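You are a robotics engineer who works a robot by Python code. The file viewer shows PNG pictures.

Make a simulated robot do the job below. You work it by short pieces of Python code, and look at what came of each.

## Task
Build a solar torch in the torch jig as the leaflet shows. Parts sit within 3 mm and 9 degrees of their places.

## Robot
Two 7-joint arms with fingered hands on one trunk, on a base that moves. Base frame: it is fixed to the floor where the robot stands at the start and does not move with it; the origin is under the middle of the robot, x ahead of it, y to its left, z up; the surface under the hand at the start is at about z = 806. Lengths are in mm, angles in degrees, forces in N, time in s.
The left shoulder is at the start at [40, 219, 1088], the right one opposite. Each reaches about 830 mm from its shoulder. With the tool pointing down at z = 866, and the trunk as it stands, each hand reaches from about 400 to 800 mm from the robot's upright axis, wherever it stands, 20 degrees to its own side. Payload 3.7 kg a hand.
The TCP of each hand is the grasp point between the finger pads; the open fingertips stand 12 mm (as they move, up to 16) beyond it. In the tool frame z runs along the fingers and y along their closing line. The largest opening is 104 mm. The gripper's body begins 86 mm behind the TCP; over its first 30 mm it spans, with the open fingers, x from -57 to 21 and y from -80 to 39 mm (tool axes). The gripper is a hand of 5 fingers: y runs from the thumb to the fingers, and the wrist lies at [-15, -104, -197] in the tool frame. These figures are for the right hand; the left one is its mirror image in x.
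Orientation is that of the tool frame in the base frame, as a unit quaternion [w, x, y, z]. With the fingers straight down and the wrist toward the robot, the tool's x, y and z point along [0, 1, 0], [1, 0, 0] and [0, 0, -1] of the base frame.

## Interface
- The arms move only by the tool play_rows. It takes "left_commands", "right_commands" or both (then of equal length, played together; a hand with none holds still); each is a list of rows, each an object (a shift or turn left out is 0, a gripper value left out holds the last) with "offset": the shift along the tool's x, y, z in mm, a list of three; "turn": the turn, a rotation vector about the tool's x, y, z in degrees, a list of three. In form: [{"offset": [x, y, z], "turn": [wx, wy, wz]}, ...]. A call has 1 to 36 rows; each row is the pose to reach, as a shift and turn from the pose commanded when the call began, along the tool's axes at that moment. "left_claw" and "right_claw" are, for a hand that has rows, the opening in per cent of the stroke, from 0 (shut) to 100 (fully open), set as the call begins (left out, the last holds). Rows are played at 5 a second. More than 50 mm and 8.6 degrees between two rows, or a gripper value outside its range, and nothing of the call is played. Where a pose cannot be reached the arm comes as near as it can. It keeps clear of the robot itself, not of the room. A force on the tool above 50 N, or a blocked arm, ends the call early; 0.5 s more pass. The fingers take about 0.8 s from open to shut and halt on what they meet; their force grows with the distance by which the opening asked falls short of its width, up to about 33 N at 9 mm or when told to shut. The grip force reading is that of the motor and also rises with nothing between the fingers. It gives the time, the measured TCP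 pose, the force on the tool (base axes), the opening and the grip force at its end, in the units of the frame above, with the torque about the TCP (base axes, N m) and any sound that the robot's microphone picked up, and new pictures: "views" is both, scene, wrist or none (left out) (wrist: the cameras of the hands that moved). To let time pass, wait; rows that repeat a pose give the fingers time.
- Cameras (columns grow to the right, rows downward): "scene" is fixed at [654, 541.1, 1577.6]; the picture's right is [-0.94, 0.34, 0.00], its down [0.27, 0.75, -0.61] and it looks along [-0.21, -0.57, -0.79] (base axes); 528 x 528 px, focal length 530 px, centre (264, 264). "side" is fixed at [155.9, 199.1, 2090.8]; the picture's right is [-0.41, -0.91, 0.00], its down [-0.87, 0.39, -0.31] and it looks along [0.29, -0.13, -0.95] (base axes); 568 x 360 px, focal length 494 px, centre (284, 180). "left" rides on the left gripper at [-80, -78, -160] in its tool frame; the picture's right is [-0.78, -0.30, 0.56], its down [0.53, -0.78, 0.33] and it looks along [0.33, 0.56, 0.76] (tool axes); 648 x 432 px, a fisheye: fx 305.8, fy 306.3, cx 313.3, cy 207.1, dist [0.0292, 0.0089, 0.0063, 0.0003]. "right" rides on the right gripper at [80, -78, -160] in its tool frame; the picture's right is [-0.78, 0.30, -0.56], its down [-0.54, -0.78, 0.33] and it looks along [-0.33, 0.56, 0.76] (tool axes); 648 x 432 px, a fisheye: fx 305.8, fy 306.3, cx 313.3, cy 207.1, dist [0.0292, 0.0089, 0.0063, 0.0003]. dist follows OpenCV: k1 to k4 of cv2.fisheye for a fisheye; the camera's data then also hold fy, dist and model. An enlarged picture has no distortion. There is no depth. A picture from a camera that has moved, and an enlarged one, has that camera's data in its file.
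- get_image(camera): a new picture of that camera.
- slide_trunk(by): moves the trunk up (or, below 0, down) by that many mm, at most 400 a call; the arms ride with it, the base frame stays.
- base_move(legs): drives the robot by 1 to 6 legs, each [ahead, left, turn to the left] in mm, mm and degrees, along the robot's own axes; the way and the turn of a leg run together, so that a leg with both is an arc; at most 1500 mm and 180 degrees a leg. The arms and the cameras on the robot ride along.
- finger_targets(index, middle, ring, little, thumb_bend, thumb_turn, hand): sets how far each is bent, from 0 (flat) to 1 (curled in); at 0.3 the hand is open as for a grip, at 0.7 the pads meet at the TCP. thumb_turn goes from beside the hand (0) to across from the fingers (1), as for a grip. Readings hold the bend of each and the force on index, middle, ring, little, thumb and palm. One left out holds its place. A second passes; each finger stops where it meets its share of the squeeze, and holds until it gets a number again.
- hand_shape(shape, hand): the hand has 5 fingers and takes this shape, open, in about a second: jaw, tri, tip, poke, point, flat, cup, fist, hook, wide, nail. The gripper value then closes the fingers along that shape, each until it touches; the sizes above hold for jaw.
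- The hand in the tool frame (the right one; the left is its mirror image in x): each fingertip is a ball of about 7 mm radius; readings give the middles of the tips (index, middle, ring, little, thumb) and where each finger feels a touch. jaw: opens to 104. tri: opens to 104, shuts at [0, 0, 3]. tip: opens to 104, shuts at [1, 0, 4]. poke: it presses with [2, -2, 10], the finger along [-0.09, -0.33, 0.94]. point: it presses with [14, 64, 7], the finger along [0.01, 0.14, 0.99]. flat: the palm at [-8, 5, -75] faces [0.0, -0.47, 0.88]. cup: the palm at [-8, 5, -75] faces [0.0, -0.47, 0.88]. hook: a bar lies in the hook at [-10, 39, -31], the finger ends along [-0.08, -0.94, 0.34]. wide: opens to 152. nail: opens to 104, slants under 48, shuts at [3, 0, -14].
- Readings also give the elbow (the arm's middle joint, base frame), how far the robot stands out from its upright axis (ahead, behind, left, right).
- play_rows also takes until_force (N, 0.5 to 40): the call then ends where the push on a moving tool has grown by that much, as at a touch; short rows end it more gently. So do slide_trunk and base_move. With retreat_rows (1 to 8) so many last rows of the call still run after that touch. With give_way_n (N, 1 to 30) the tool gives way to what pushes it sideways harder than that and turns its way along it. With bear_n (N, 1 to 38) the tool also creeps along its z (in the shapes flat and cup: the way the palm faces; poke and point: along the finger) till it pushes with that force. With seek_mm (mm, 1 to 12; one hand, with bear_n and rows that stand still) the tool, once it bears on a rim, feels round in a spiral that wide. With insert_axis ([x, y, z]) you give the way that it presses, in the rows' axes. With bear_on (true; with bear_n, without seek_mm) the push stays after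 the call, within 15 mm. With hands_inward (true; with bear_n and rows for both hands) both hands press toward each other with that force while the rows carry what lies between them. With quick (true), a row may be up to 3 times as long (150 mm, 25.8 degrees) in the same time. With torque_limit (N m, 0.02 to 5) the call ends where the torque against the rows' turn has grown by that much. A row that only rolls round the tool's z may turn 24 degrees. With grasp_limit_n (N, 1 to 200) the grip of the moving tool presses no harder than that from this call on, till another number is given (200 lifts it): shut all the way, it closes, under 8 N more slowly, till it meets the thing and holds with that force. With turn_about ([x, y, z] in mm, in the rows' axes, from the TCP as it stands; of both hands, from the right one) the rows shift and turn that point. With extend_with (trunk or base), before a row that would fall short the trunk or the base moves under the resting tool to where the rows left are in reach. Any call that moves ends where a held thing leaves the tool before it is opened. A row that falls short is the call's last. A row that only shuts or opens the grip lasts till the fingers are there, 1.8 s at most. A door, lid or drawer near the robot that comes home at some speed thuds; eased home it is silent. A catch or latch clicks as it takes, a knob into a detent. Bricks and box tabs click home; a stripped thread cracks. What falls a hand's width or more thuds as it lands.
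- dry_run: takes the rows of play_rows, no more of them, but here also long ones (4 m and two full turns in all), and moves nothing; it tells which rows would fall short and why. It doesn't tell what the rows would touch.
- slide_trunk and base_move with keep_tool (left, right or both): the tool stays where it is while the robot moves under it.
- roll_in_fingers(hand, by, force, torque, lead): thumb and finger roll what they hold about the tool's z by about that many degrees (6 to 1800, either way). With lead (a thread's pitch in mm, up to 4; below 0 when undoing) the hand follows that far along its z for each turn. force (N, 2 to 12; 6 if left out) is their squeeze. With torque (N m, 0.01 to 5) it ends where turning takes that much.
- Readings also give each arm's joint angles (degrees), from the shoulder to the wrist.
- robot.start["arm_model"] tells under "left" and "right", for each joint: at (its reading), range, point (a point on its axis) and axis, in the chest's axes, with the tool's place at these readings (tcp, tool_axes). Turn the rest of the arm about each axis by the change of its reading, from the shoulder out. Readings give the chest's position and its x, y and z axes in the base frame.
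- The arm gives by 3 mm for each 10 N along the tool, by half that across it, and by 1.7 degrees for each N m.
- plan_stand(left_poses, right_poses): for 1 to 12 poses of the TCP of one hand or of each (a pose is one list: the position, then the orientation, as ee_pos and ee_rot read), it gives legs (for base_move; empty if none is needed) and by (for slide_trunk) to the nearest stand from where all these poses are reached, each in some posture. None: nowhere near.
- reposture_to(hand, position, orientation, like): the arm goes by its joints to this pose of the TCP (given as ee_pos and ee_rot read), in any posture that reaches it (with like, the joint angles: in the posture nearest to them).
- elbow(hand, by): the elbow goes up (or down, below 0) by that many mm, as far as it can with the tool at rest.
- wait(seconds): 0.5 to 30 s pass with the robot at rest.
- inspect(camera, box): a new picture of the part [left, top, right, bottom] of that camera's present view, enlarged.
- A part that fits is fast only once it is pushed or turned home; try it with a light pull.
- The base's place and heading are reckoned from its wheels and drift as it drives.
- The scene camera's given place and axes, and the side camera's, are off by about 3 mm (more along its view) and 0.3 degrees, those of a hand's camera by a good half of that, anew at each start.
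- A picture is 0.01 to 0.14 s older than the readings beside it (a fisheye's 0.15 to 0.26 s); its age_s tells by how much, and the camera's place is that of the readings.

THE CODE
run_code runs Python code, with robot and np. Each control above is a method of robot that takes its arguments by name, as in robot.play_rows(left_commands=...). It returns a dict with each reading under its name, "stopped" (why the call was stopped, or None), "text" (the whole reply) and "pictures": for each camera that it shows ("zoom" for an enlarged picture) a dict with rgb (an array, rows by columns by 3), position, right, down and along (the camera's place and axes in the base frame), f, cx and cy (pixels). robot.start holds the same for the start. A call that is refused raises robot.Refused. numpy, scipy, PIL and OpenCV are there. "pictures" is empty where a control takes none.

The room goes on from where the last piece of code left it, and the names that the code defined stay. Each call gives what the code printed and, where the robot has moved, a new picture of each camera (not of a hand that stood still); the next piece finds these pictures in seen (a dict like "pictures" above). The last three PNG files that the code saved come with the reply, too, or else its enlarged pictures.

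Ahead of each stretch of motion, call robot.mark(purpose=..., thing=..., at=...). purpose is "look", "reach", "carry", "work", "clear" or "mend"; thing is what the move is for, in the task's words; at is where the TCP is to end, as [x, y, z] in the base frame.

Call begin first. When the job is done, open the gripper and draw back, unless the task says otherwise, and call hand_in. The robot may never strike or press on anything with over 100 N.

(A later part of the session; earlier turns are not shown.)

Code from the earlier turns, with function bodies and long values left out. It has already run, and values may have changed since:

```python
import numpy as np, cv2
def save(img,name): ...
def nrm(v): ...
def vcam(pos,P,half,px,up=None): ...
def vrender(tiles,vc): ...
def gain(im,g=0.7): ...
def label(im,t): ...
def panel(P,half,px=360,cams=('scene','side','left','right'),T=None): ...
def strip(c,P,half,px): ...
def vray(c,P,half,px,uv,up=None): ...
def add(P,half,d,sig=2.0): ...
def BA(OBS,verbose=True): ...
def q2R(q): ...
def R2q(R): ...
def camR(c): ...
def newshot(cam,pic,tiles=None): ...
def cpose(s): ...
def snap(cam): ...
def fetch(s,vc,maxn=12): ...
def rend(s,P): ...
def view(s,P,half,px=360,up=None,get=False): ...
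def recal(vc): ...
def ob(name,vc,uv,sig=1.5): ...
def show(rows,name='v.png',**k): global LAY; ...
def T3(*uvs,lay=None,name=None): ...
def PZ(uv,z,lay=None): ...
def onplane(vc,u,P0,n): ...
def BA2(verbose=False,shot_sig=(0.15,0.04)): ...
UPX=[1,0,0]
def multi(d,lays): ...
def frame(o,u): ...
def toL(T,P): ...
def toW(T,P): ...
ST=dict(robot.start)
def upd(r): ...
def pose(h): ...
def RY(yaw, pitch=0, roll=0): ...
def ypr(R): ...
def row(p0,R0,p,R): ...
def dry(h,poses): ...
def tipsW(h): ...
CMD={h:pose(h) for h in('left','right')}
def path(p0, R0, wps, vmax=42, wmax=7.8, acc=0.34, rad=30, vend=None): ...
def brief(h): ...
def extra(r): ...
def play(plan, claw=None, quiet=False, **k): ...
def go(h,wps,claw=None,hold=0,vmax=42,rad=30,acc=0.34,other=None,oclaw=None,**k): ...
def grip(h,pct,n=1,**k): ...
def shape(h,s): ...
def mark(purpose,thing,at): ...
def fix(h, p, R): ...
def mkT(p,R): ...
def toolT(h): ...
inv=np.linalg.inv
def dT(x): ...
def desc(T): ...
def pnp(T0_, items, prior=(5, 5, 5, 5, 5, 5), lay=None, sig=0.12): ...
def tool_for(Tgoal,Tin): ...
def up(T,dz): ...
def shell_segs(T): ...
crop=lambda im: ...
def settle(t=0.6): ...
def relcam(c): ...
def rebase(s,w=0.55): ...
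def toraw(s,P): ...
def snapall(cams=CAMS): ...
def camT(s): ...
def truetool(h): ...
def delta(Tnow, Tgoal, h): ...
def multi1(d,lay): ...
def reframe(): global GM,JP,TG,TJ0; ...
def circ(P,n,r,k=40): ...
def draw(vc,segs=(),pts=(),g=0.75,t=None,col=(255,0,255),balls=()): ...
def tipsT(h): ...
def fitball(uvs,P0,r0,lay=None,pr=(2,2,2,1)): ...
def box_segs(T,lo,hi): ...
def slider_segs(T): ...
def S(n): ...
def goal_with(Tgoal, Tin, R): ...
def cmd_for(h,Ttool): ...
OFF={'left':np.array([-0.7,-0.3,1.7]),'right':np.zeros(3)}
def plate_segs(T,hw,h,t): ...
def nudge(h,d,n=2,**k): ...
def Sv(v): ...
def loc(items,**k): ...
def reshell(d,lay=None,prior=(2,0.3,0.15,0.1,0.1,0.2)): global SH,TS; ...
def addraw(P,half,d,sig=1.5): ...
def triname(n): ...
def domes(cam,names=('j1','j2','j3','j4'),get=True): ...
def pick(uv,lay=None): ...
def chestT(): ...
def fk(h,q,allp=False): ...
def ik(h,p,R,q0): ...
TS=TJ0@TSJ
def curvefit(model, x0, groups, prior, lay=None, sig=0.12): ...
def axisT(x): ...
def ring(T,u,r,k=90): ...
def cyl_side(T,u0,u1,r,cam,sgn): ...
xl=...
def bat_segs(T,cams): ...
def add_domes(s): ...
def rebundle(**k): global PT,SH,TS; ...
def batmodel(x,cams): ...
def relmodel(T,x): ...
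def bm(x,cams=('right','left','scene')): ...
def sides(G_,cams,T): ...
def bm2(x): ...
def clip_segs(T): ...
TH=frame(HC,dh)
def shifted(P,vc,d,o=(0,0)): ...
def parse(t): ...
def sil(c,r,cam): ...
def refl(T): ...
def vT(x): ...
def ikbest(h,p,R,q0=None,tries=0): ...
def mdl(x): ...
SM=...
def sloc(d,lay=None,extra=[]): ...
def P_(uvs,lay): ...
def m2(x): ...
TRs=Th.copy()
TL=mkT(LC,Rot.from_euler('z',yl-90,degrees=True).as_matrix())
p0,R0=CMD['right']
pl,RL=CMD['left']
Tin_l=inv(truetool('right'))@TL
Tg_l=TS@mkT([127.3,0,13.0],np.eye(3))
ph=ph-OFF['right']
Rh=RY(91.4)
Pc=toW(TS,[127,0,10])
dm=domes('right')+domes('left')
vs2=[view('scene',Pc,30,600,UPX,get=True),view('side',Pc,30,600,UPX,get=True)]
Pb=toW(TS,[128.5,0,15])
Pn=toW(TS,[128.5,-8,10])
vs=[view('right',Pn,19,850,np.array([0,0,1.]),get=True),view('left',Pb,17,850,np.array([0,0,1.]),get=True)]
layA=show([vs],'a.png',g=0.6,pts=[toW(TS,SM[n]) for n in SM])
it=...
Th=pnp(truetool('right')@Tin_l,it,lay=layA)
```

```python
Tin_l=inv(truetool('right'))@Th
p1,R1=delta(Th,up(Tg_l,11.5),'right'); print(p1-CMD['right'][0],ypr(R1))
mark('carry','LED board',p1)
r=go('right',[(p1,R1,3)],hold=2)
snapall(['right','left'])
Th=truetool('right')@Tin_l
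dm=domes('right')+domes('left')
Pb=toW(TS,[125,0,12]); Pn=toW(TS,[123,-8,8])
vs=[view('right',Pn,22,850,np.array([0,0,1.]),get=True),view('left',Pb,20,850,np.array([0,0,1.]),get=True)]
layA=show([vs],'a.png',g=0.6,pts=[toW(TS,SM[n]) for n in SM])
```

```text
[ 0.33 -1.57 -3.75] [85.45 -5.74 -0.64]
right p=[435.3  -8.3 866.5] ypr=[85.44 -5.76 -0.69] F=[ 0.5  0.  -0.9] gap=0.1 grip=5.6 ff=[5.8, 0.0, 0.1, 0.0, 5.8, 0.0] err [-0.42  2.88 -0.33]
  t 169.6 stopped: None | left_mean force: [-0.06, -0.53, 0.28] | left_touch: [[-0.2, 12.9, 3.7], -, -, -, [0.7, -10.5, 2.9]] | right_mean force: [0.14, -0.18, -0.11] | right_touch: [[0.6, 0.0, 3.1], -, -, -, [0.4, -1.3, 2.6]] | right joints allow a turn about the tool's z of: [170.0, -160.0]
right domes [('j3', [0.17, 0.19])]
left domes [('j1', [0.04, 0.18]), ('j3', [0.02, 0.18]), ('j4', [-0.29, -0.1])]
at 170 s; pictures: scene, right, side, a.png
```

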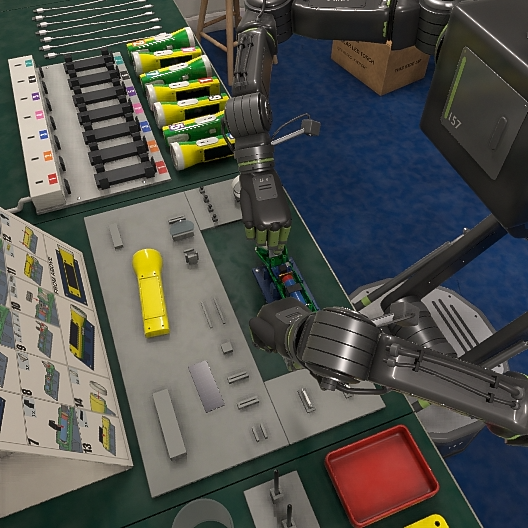

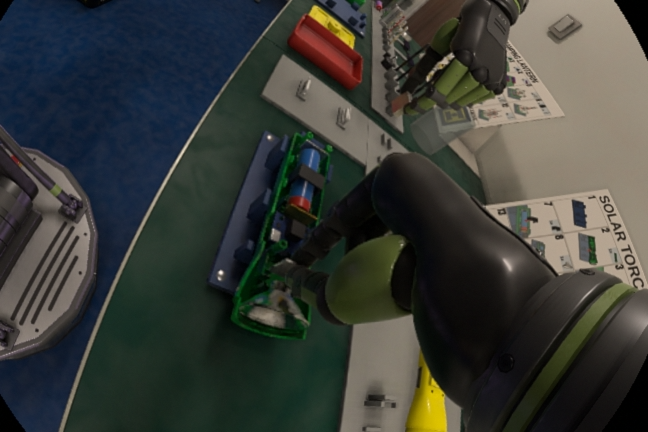

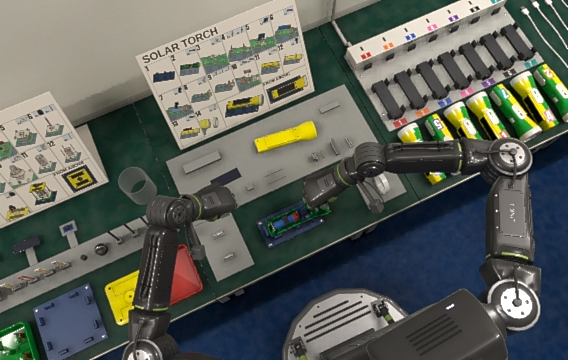

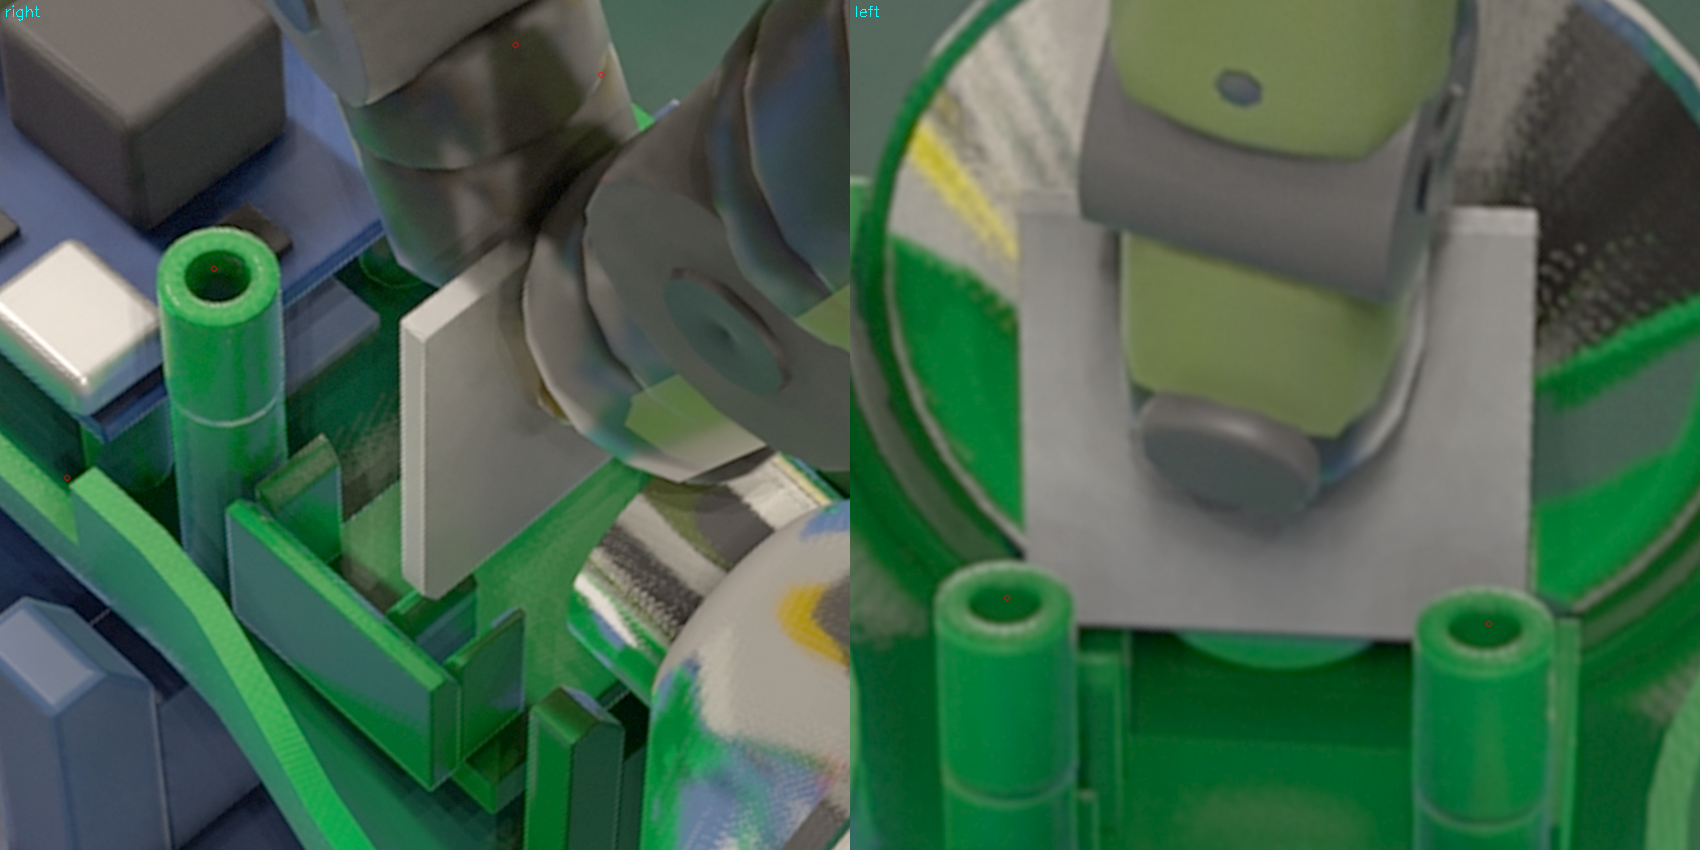

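```python
def dsel(c): return [d for d in dm if d[1][0]['shot']['cam']==c]
sloc(dict(fn=(219,275),nnf=(72,485)),layA,extra=dsel('right')+[(toW(TS,[129.69,-7.91,-1.7]),(522,611)),(toW(TS,[114.22,-7.85,-1.7]),(322,435))])
sloc(dict(ff=(1005,598),fn=(1485,625)),layA,extra=dsel('left'))
it=[((-0.8,-12,0),(401,319)),((0.8,-12,0),(425,342)),((-0.8,-12,-22.7),(403,577)),((0.8,-12,-22.7),(426,596)),((0.8,-10.8,-24),(439,599)),
((0.8,12,0),(1017,189)),((-0.8,12,0),(1017,213)),((0.8,-12,0),(1537,211)),((-0.8,-12,0),(1537,237))]
Th=pnp(truetool('right')@Tin_l,it,lay=layA,prior=(2,2,2,0.7,0.7,0.7))
print(desc(inv(TS)@Th)); print('bottom corners',toL(TS,toW(Th,[[0,12,-24],[0,-12,-24]])))
show([vs],'a.png',g=0.6,segs=box_segs(Th,(-0.8,-12,-24),(0.8,12,0))+[toW(TS,[[uu,-12.3,-1.7],[uu,12.3,-1.7]]) for uu in (114.45,125.2,129.4)]+[toW(TS,[[114,vv,-1.7],[130,vv,-1.7]]) for vv in (-12.3,-14.6,12.3)]);
```

```text
loc right [ 0.01 -0.29  0.98 -0.01  0.01  0.03] res [0.04 0.03 0.01 0.08 0.1 ]
OFF right [-0.38  2.95 -0.36]
loc left [-0.02  0.57  0.06  0.12 -0.02  0.04] res [0.11 0.1  0.09 0.07 0.17]
OFF left [-1.26 -1.76  1.26]
OFF right [-0.38  2.95 -0.36]
pnp d [-0.28  0.3  -0.68  0.01  0.14  0.11] sd [0.11 0.05 0.09 0.23 0.28 0.48] res [0.06 0.11 0.07 0.09 0.15 0.22 0.1  0.17 0.18]
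p=[125.96  -0.08  23.53] rot=[-0.11  0.23  0.35]
bottom corners [[125.79  11.87  -0.49]
 [125.93 -12.13  -0.44]]
at 170 s; pictures: a.png
```

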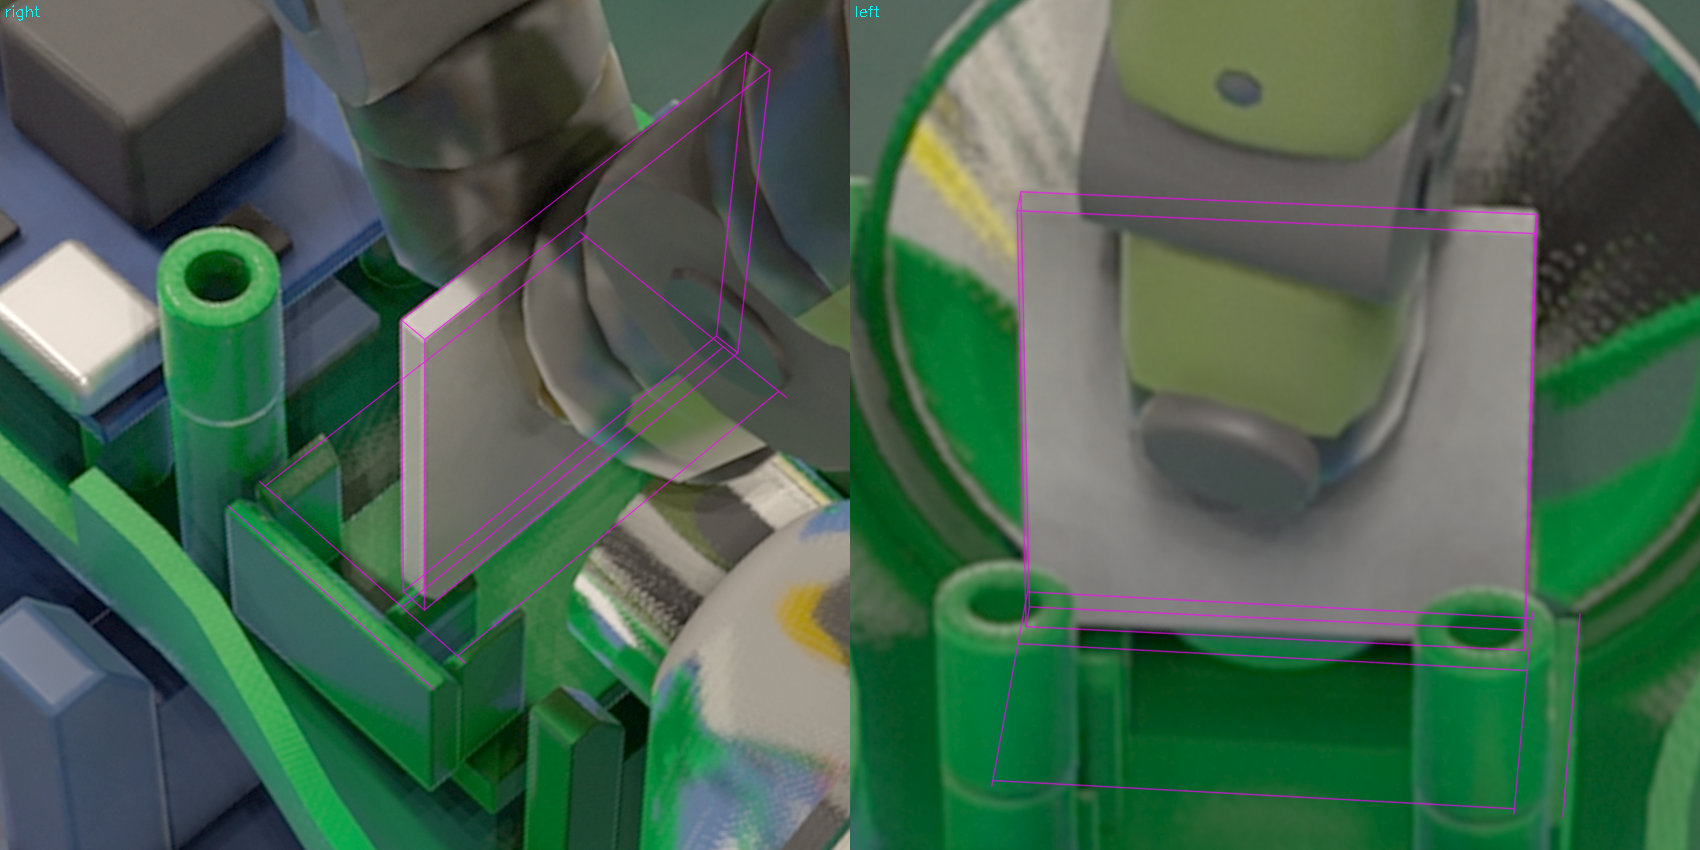

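```python
Tin_l=inv(truetool('right'))@Th
p0,R0=CMD['right']; d=Sv([1.25,0.1,0])
mark('carry','LED board',p0+d+[0,0,-6])
r=play({'right':[(p0+d,R0),(p0+d+[0,0,-0.5],R0)]+[(p0+d+[0,0,-z],R0) for z in (1.8,3.3,4.8,6,6,6)]},until_force=2.2)
snapall(['right','left'])
dm=domes('right')+domes('left')
vs=[view('right',Pn,22,850,np.array([0,0,1.]),get=True),view('left',Pb,20,850,np.array([0,0,1.]),get=True)]
layA=show([vs],'a.png',g=0.6,pts=[toW(TS,SM[n]) for n in SM])
```

```text
right p=[434.7 -11.  862.5] ypr=[85.44 -5.76 -0.69] F=[ 0.6  0.2 -0.2] gap=0.1 grip=6.6 ff=[6.0, 0.0, 0.0, 0.0, 5.8, 0.0] err [-1.15  1.43  1.67]
  t 171.4 stopped: None | left_mean force: [0.03, 0.28, -0.5] | left_touch: [[0.4, 13.0, 3.7], -, -, -, [-0.8, -10.2, 3.9]] | right_mean force: [0.23, -0.25, 0.04] | right_touch: [[1.8, 0.6, 3.5], -, -, -, [2.3, -0.8, 3.6]] | right joints allow a turn about the tool's z of: [170.0, -160.0]
right domes [('j3', [-0.18, -0.61])]
left domes [('j1', [0.09, 0.18]), ('j3', [0.03, 0.16]), ('j4', [-0.33, -0.13])]
at 171 s; pictures: scene, right, side, a.png
```

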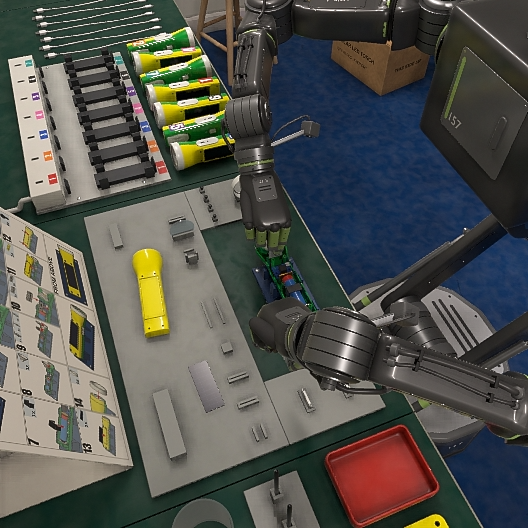

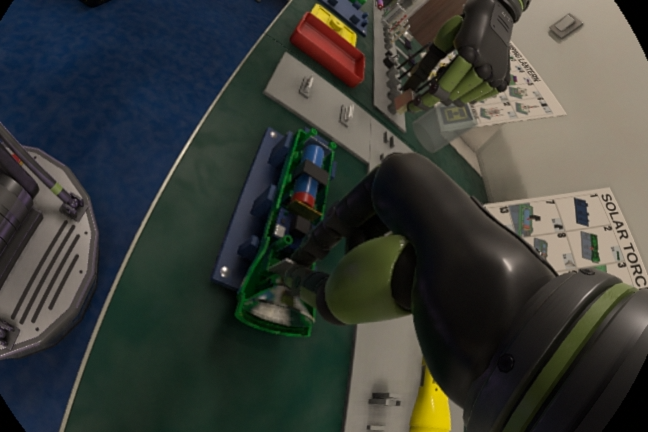

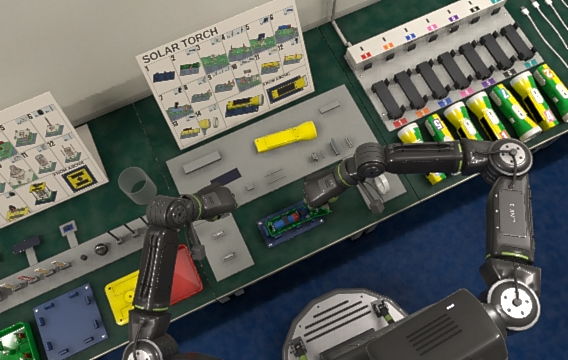

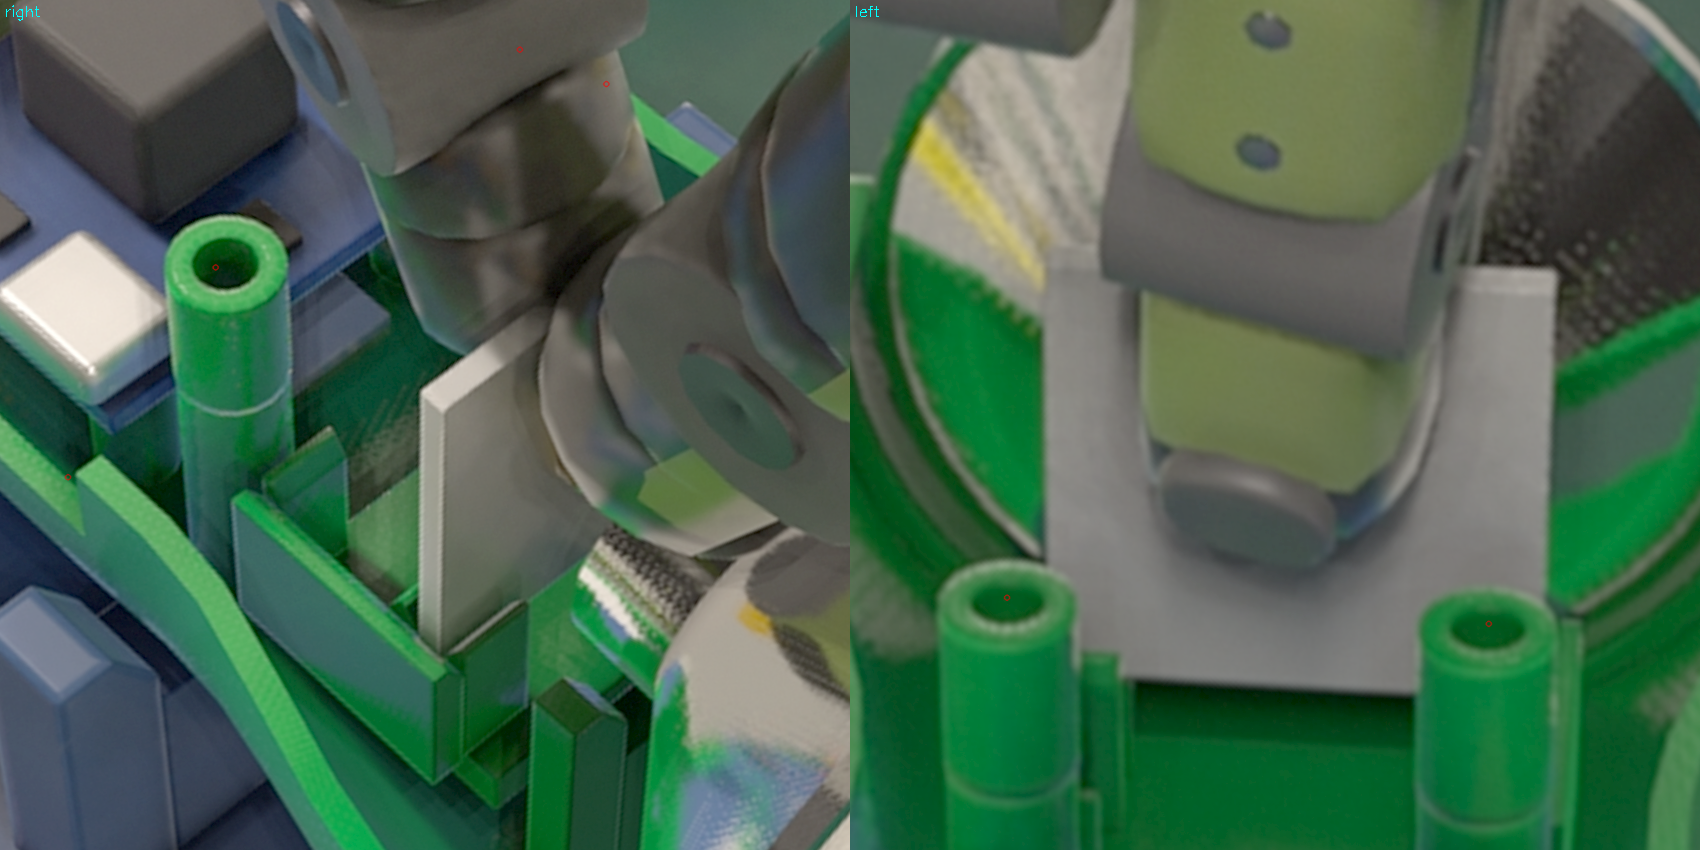

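```python
sloc(dict(fn=(227,262),nnf=(79,474)),layA,extra=dsel('right')+[(toW(TS,[129.69,-7.91,-1.7]),(526,602)),(toW(TS,[114.22,-7.85,-1.7]),(330,427))])
sloc(dict(ff=(1007,599),fn=(1488,626)),layA,extra=dsel('left'))
it=[((-0.8,-12,0),(421,388)),((0.8,-12,0),(444,411)),
((0.8,12,0),(1043,245)),((-0.8,12,0),(1043,268)),((0.8,-12,0),(1557,269)),((-0.8,-12,0),(1557,295))]
Th=pnp(truetool('right')@Tin_l,it,lay=layA,prior=(2,2,2,0.7,0.7,0.7))
print(desc(inv(TS)@Th)); print('bottom corners',toL(TS,toW(Th,[[0,12,-24],[0,-12,-24]])),'balls',toL(TS,tipsT('right')[[0,4]]))
save(np.zeros((8,8,3),np.uint8),'v.png')
```

```text
loc right [-0.43 -0.33  0.67  0.01 -0.05 -0.01] res [0.03 0.08 0.02 0.03 0.09]
OFF right [-1.06  2.15  1.39]
loc left [-0.2   0.71 -0.03  0.12  0.01  0.  ] res [0.08 0.04 0.08 0.07 0.16]
OFF left [-1.25 -1.74  1.31]
OFF right [-1.06  2.15  1.39]
pnp d [-0.2  -0.22 -0.06  0.32 -0.13  0.07] sd [0.14 0.06 0.11 0.46 0.7  0.59] res [0.08 0.1  0.19 0.08 0.15 0.2 ]
p=[127.79  -0.92  19.24] rot=[0.14 0.04 0.44]
bottom corners [[127.68  11.14  -4.73]
 [127.86 -12.86  -4.79]] balls [[122.77  -0.16  16.16]
 [134.64  -0.6   15.06]]
at 171 s; pictures: v.png
```

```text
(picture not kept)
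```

```python
p0,R0=CMD['right']; d=Sv([-0.4,0.6,-0.7])
mark('carry','LED board',p0+d)
r=play({'right':[(p0+d,R0)]*2},until_force=2.2)
p0,R0=CMD['right']
mark('clear','LED board',p0+[0,0,1.5])
r=play({'right':[(p0,R0),(p0+[0,0,0.5],R0),(p0+[0,0,1.5],R0),(p0+[0,0,1.5],R0)]},{'right':5})
print(ST['right_fingertips'])
snapall(['right','left'])
vs=[view('right',Pn,24,750,np.array([0,0,1.]),get=True),view('left',Pb,26,750,np.array([0,0,1.]),get=True)]
layA=show([vs],'a.png',g=0.6,segs=box_segs(Tg_l,(-0.8,-12,-24),(0.8,12,0))+refl(TRs),pts=[toW(TS,SM[n]) for n in SM])
```

```text
right p=[435.7 -10.2 860.9] ypr=[85.44 -5.76 -0.69] F=[-0.2  0.3  2. ] gap=0.1 grip=5.8 ff=[6.3, 0.0, 0.0, 0.0, 7.9, 0.0] err [-0.74  1.81  0.77]
  t 172.0 stopped: None | left_touch: [[-0.3, 12.7, 4.0], -, -, -, [0.2, -10.8, 2.3]] | right_touch: [[1.5, 0.5, 4.2], -, -, -, [1.6, -3.0, 5.1]] | right joints allow a turn about the tool's z of: [170.0, -160.0]
right p=[434.8 -11.5 860.9] ypr=[85.44 -5.88 -0.68] F=[ 0.5 -0.4 -0.3] gap=5.3 grip=0.1 ff=[0.0, 0.1, 0.0, 0.0, 0.1, 0.1] err [-1.64  0.51 -0.73]
  t 173.7 stopped: None | left_touch: [[0.4, 13.1, 3.3], -, -, -, [-0.2, -11.8, 2.8]] | right joints allow a turn about the tool's z of: [170.0, -160.0]
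[[1.5, 9.6, 3.6], [-8.5, -3.7, -54.0], [-25.1, -5.7, -61.8], [-37.0, -6.9, -67.0], [1.6, -10.7, 2.4]]
at 174 s; pictures: scene, right, side, a.png
```

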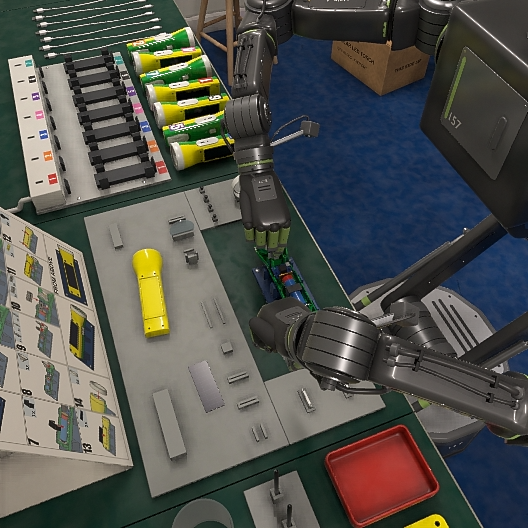

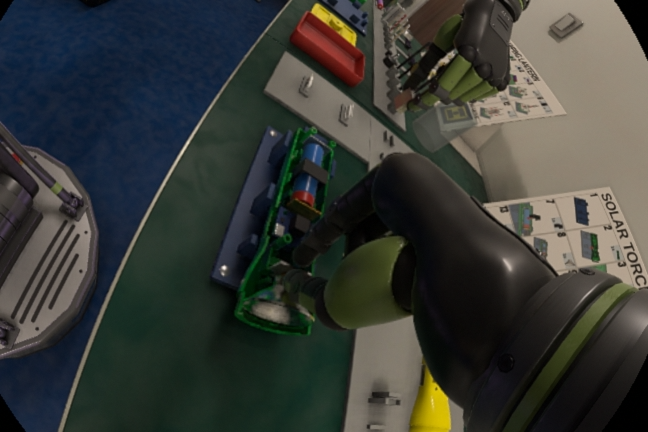

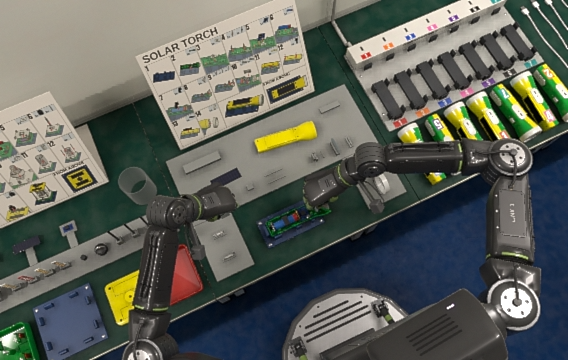

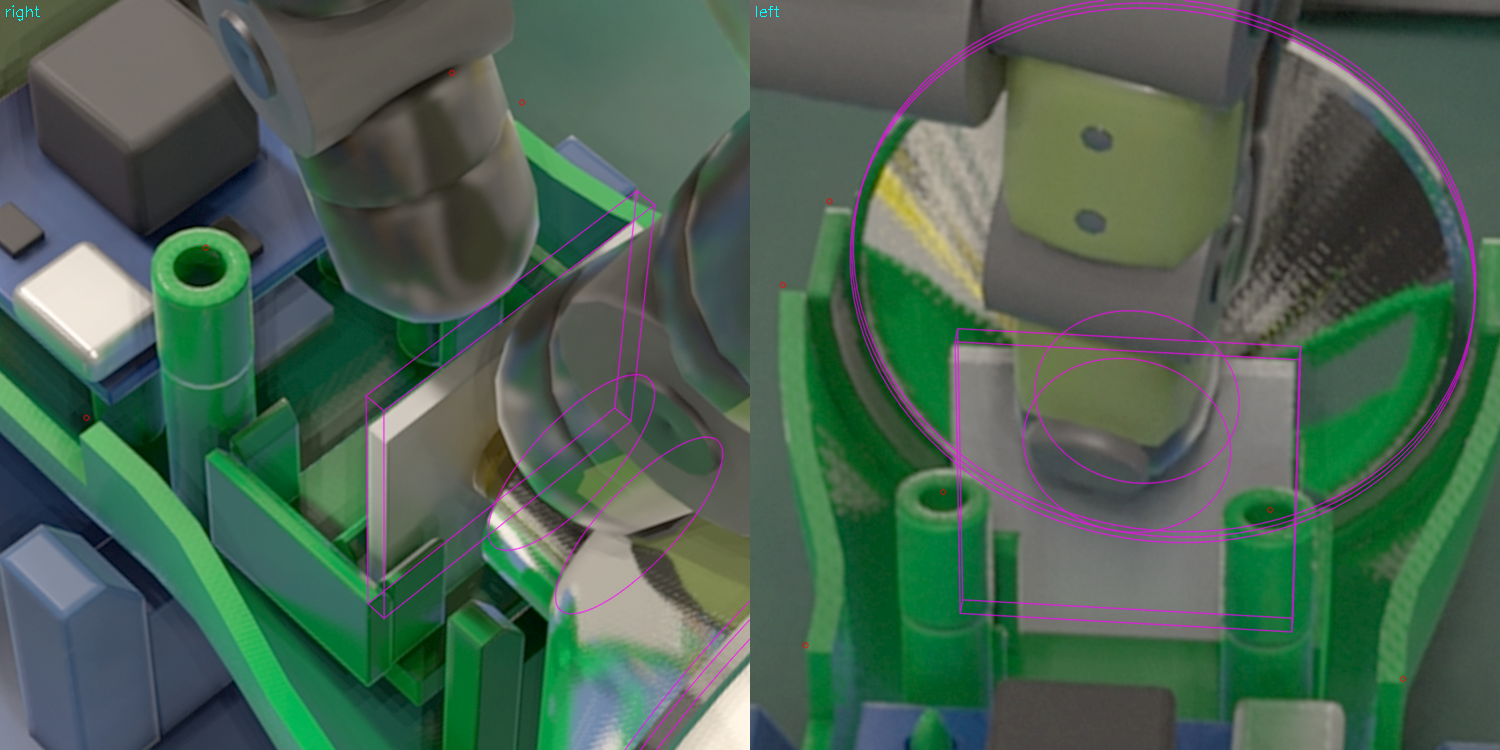

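```python
Tg_l=TS@mkT([127.3,0,12.0],np.eye(3))
Tin_h=inv(mkT([617.1,256.6,830.7],RY(-90.3,-0.1,7.9)))@TH
Th=truetool('left')@Tin_h
vs=[view('left',Th[:3,3]+[0,0,-10],22,800,np.array([0,0,1.]),get=True),view('right',Th[:3,3]+[0,0,-10],26,700,np.array([0,0,1.]),get=True)]
HB=((-11.95,-3.8,-24),(11.95,3.8,0))
layA=show([vs],'a.png',g=0.6,segs=box_segs(Th,*HB))
```

```text
at 174 s; pictures: a.png
```

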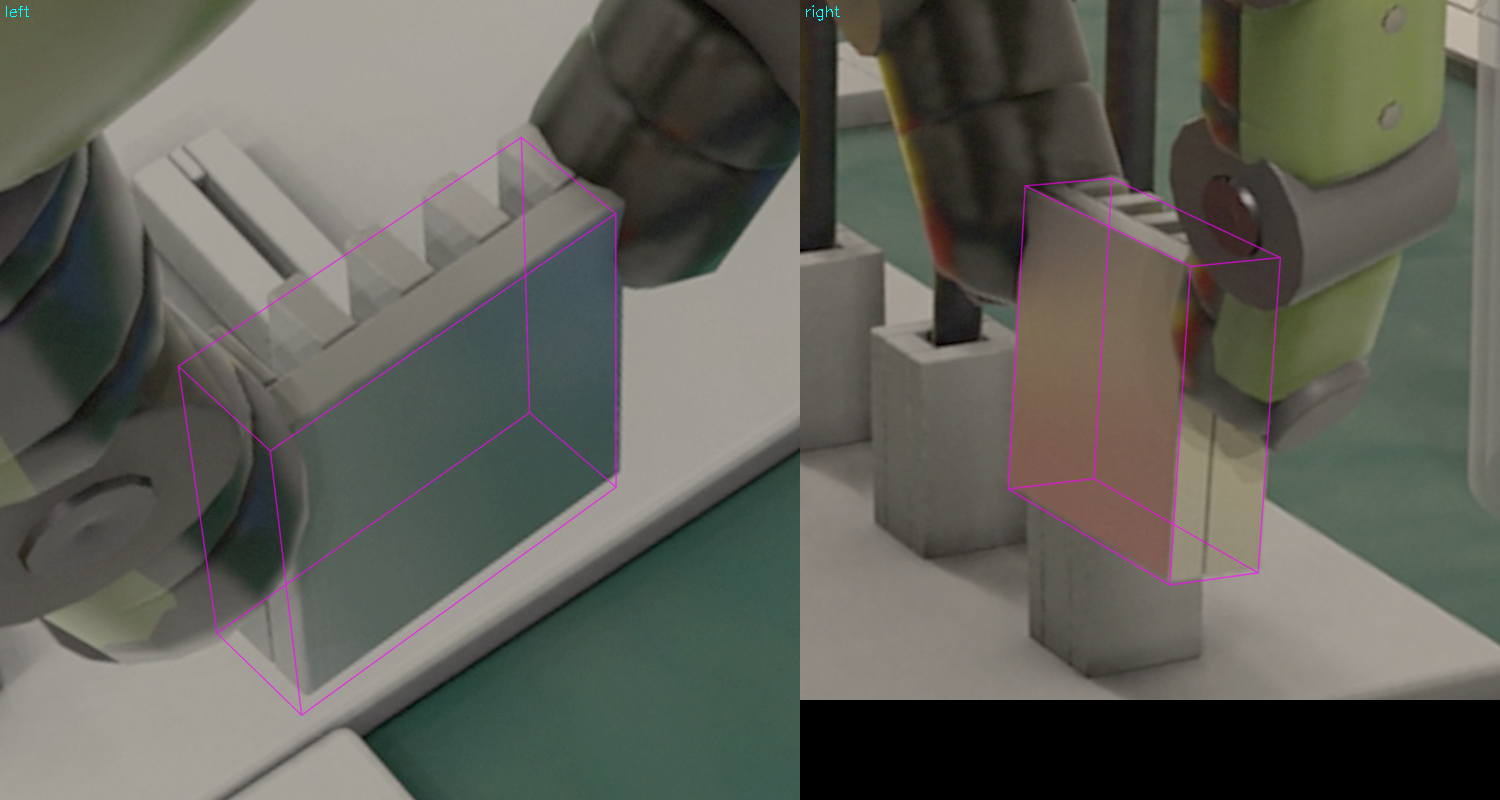

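```python
Th=pnp(Th,[((11.95,-3.8,0),(623,203)),((11.95,3.8,0),(527,123)),((11.95,-3.8,-24),(619,473)),((-11.95,-3.8,-24),(309,695))],lay=layA,prior=(1,0.5,0.5,1.5,1.5,1.5))
Tin_h=inv(truetool('left'))@Th
Tg_h=TS@mkT([119.8,0,12.0],np.array([[0,-1,0],[1,0,0],[0,0,1.]]))
OFF['left']=np.array([-1.0,-1.0,1.0]); OFF['right']=np.array([-0.2,1.0,1.0])
pL,RLg=tool_for(up(Tg_h,27),Tin_h); pL=pL-OFF['left']; print(pL,ypr(RLg))
print(xl)
LT=np.array([573.4,-136.8,854.25]); R9=RY(91.3)
pg=LT+[0,0,-2.0]-R9@np.array([0.8,-1.0,3.1])-OFF['right']
p0,R0=CMD['right']; pl,RL=CMD['left']
print(dry('left',[(pL+[10,60,25],RY(-20,0,7)),(pL,RLg),(pL-[0,0,27],RLg)])[:120])
plR=path(p0,R0,[(p0+[2,3,26],R0,14),(p0+[40,0,34],R0),(pg+[-6,6,36],R9),(pg+[0,0,14],R9,14)],rad=[10,25,14])
plL=[(pl,RL)]*2+path(pl,RL,[(pL+[12,70,24],RY(-25,0,7)),(pL+[0,4,10],RLg,30),(pL,RLg,8)],rad=[40,8])
N=max(len(plR),len(plL))+2; print(len(plR),len(plL))
mark('carry','heat sink',pL)
r=play({'right':plR+[plR[-1]]*(N-len(plR)),'left':plL+[plL[-1]]*(N-len(plL))},{'right':13})
snapall()
dm=domes('right')+domes('left')
Th=truetool('left')@Tin_h; Pc=toW(TS,[120,0,16])
vs=[view('left',Pc,32,850,np.array([0,0,1.]),get=True),view('scene',Pc,32,750,UPX,get=True)]
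layA=show([vs],'a.png',g=0.6,segs=box_segs(Th,*HB),pts=[toW(TS,SM[n]) for n in SM])
layB=show([[view('right',Pc,32,700,np.array([0,0,1.]),get=True),view('side',Pc,32,600,UPX,get=True)]],'b.png',g=0.6,segs=box_segs(Th,*HB),pts=[toW(TS,SM[n]) for n in SM])
```

```text
pnp d [ 0.91  0.45 -0.04  0.75 -0.19 -0.05] sd [0.27 0.29 0.39 0.44 0.46 0.49] res [0.1  0.11 0.11 0.23]
[433.4   -2.07 880.61] [ 1.82 -0.11  7.13]
[ 571.44 -136.9   830.61  -88.92   -2.6    23.65]
every row is in reach
left fingertips at the last pose, as now bent (base frame): [[453.0, 0.0, 848.0], [433.0, -1.0, 91
10 18
right p=[ 572.4 -136.   868.4] ypr=[91.03 -0.23 -0.12] F=[-0.9 -0.3  0. ] gap=13.3 grip=0.0 ff=[0.1, 0.1, 0.1, 0.0, 0.0, 0.1] err [-1.98  0.78  0.05]
left p=[430.3  -4.9 880.4] ypr=[ 1.87 -0.04  7.38] F=[ 0.1 -0.4 -0.4] gap=21.0 grip=5.6 ff=[5.1, 0.0, 0.0, 0.0, 4.9, 0.1] err [-3.1  -2.83 -0.21]
  t 178.7 stopped: None | left_mean force: [0.22, 0.27, -0.29] | left_touch: [[0.1, 13.2, 3.8], -, -, -, [-0.2, -10.5, 3.1]] | right_mean force: [0.02, -0.05, -0.05] | left joints allow a turn about the tool's z of: [240.0, -100.0] | right joints allow a turn about the tool's z of: [220.0, -40.0]
right domes [('j1', [0.39, 0.44])]
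left domes [('j3', [-0.07, 0.9])]
at 179 s; pictures: scene, right, left, side, a.png, b.png
```

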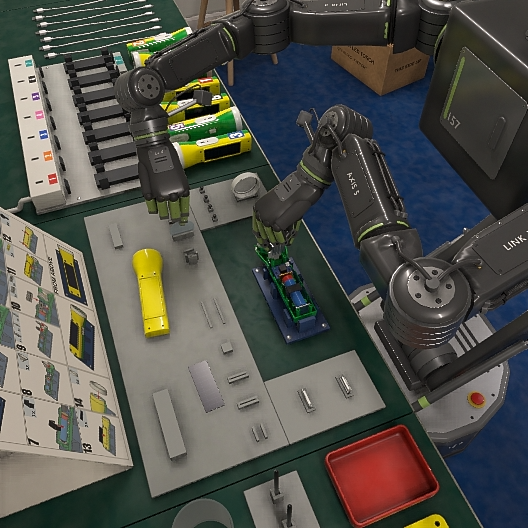

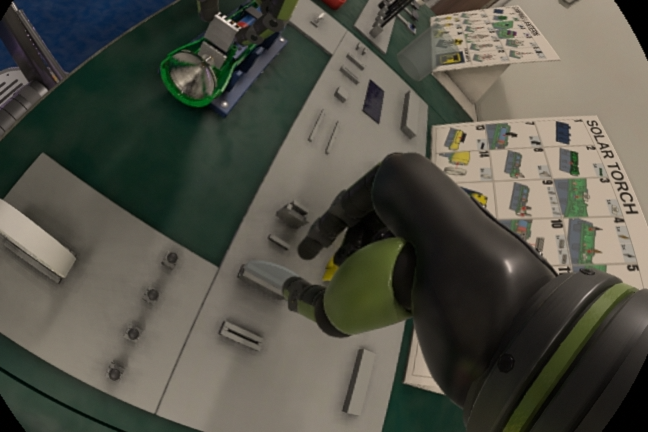

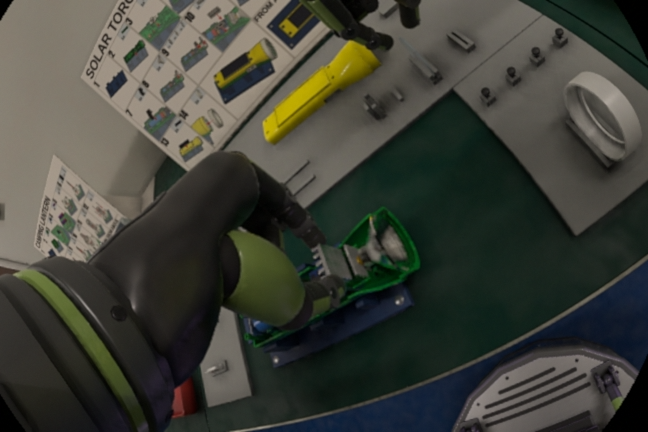

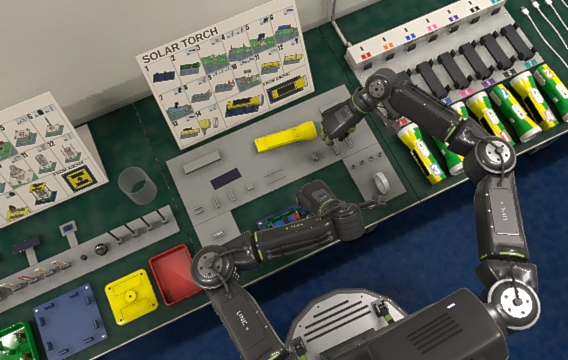

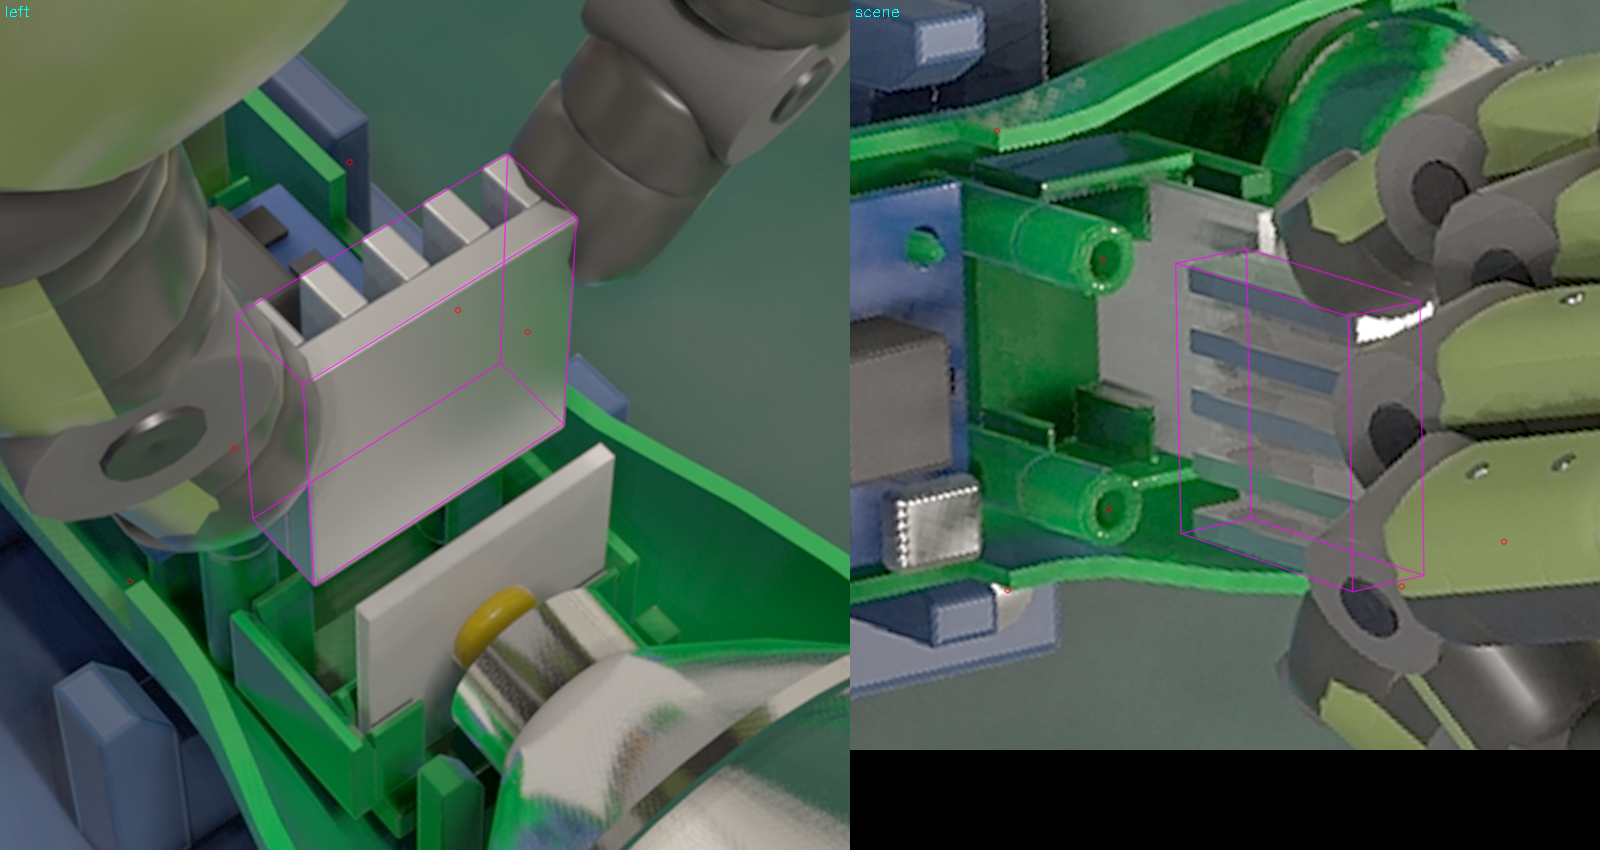

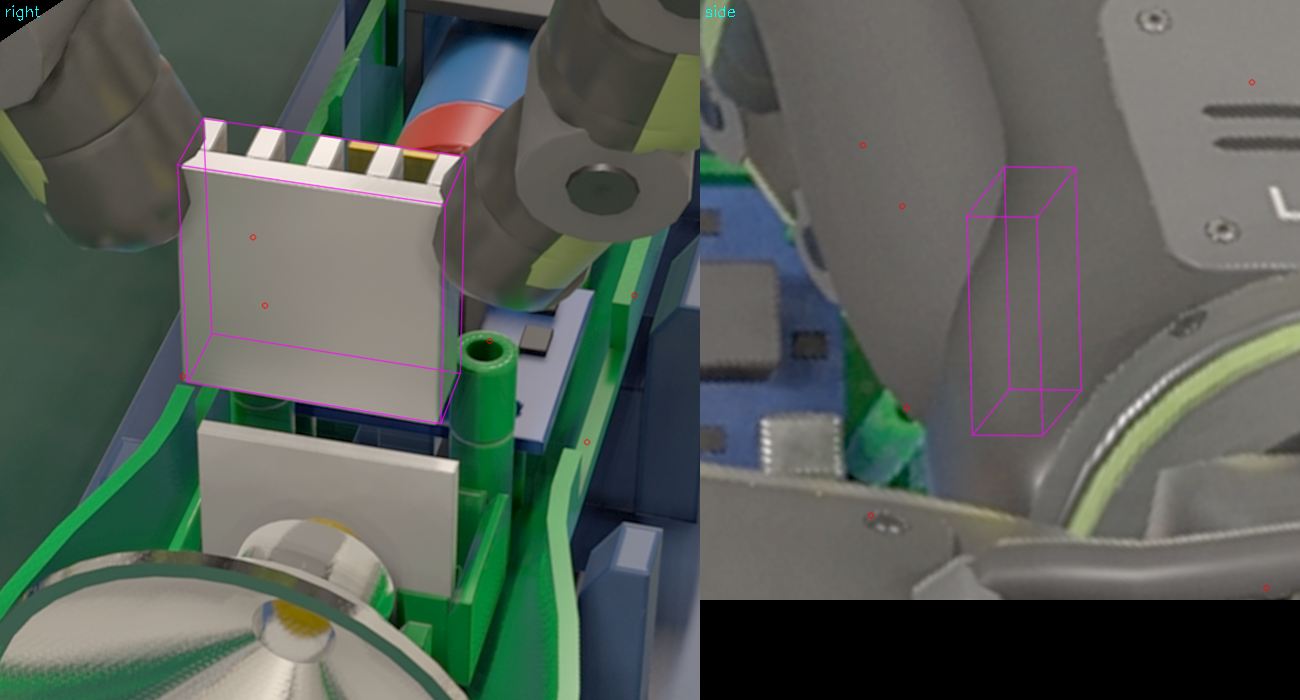

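```python
sloc(dict(nnf=(126,592)),layA,extra=dsel('left')+[(toW(TS,[129.69,-7.91,-1.7]),(421,701))])
sloc(dict(ff=(487,349),nff=(579,452),nnf=(178,386),nfr=(629,305)),layB,extra=dsel('right'))
it=[((11.95,3.8,0),(507,155)),((11.95,-3.8,0),(577,220)),((11.95,-3.8,-24),(565,426)),((-11.95,-3.8,-24),(317,586)),((11.95,3.8,-24),(1188,268)),((11.95,3.8,0),(1358,318)),((-11.95,3.8,-24),(1192,535))]
it+=[(m,u,layB) for m,u in [((-11.95,3.8,0),(206,120)),((11.95,-3.8,0),(443,204)),((-11.95,-3.8,0),(182,168)),((11.95,-3.8,-24),(438,424)),((-11.95,-3.8,-24),(187,382))]]
Th=pnp(truetool('left')@Tin_h,it,lay=layA,prior=(2,2,2,1.5,1.5,1.5)); Tin_h=inv(truetool('left'))@Th
print(desc(inv(Tg_h)@Th),'top',toL(TS,Th[:3,3]),'bottom',toL(TS,toW(Th,[0,0,-24])),'balls',toL(TS,tipsT('left')[[0,4]]))
for a,b in [((356,607),(199,421)),((369,619),(198,435)),((600,443),(459,460)),((614,456),(456,474))]:
    P_,r_=T3(pick(a,layA),pick(b,layB)); print('LED',toL(TS,P_),r_)
TLn=axisT([572.6,-136.9,830.61,-88.92,-2.6])
vs=[view('right',TLn[:3,3]+[0,0,4],32,800,np.array([0,0,1.]),get=True),view('left',TLn[:3,3]+[0,0,4],32,600,np.array([0,0,1.]),get=True)]
layC=show([vs],'a.png',g=0.6,segs=[ring(TLn,0.75,23.65),ring(TLn,-0.75,23.65)])
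```

```text
loc left [-0.66  0.19  1.56  0.05  0.04 -0.02] res [0.11 0.05 0.05]
OFF left [-2.26 -1.23 -1.75]
loc right [ 1.19 -1.28 -0.22 -0.15 -0.08 -0.01] res [0.28 0.29 0.08 0.18 0.17]
OFF left [-2.26 -1.23 -1.75]
OFF right [-1.88  1.46  1.62]
pnp d [-0.74 -1.13  1.98 -0.18  0.26  0.15] sd [0.07 0.09 0.07 0.29 0.19 0.27] res [0.45 0.54 0.18 0.19 0.47 0.21 0.09 0.59 0.2  0.75 0.18 0.42]
p=[-1.91 -1.35 26.23] rot=[0.   0.3  0.14] top [121.15  -1.91  38.23] bottom [121.15  -2.03  14.23] balls [[119.78  15.74  31.38]
 [120.95 -19.55  33.06]]
LED [127.07 -11.84  12.02] [0.03 0.03]
LED [128.23 -11.55  11.41] [0.1 0.1]
LED [126.39  12.22  11.68] [0.18 0.18]
LED [127.9   12.35  11.36] [0.1 0.1]
at 179 s; pictures: a.png
```

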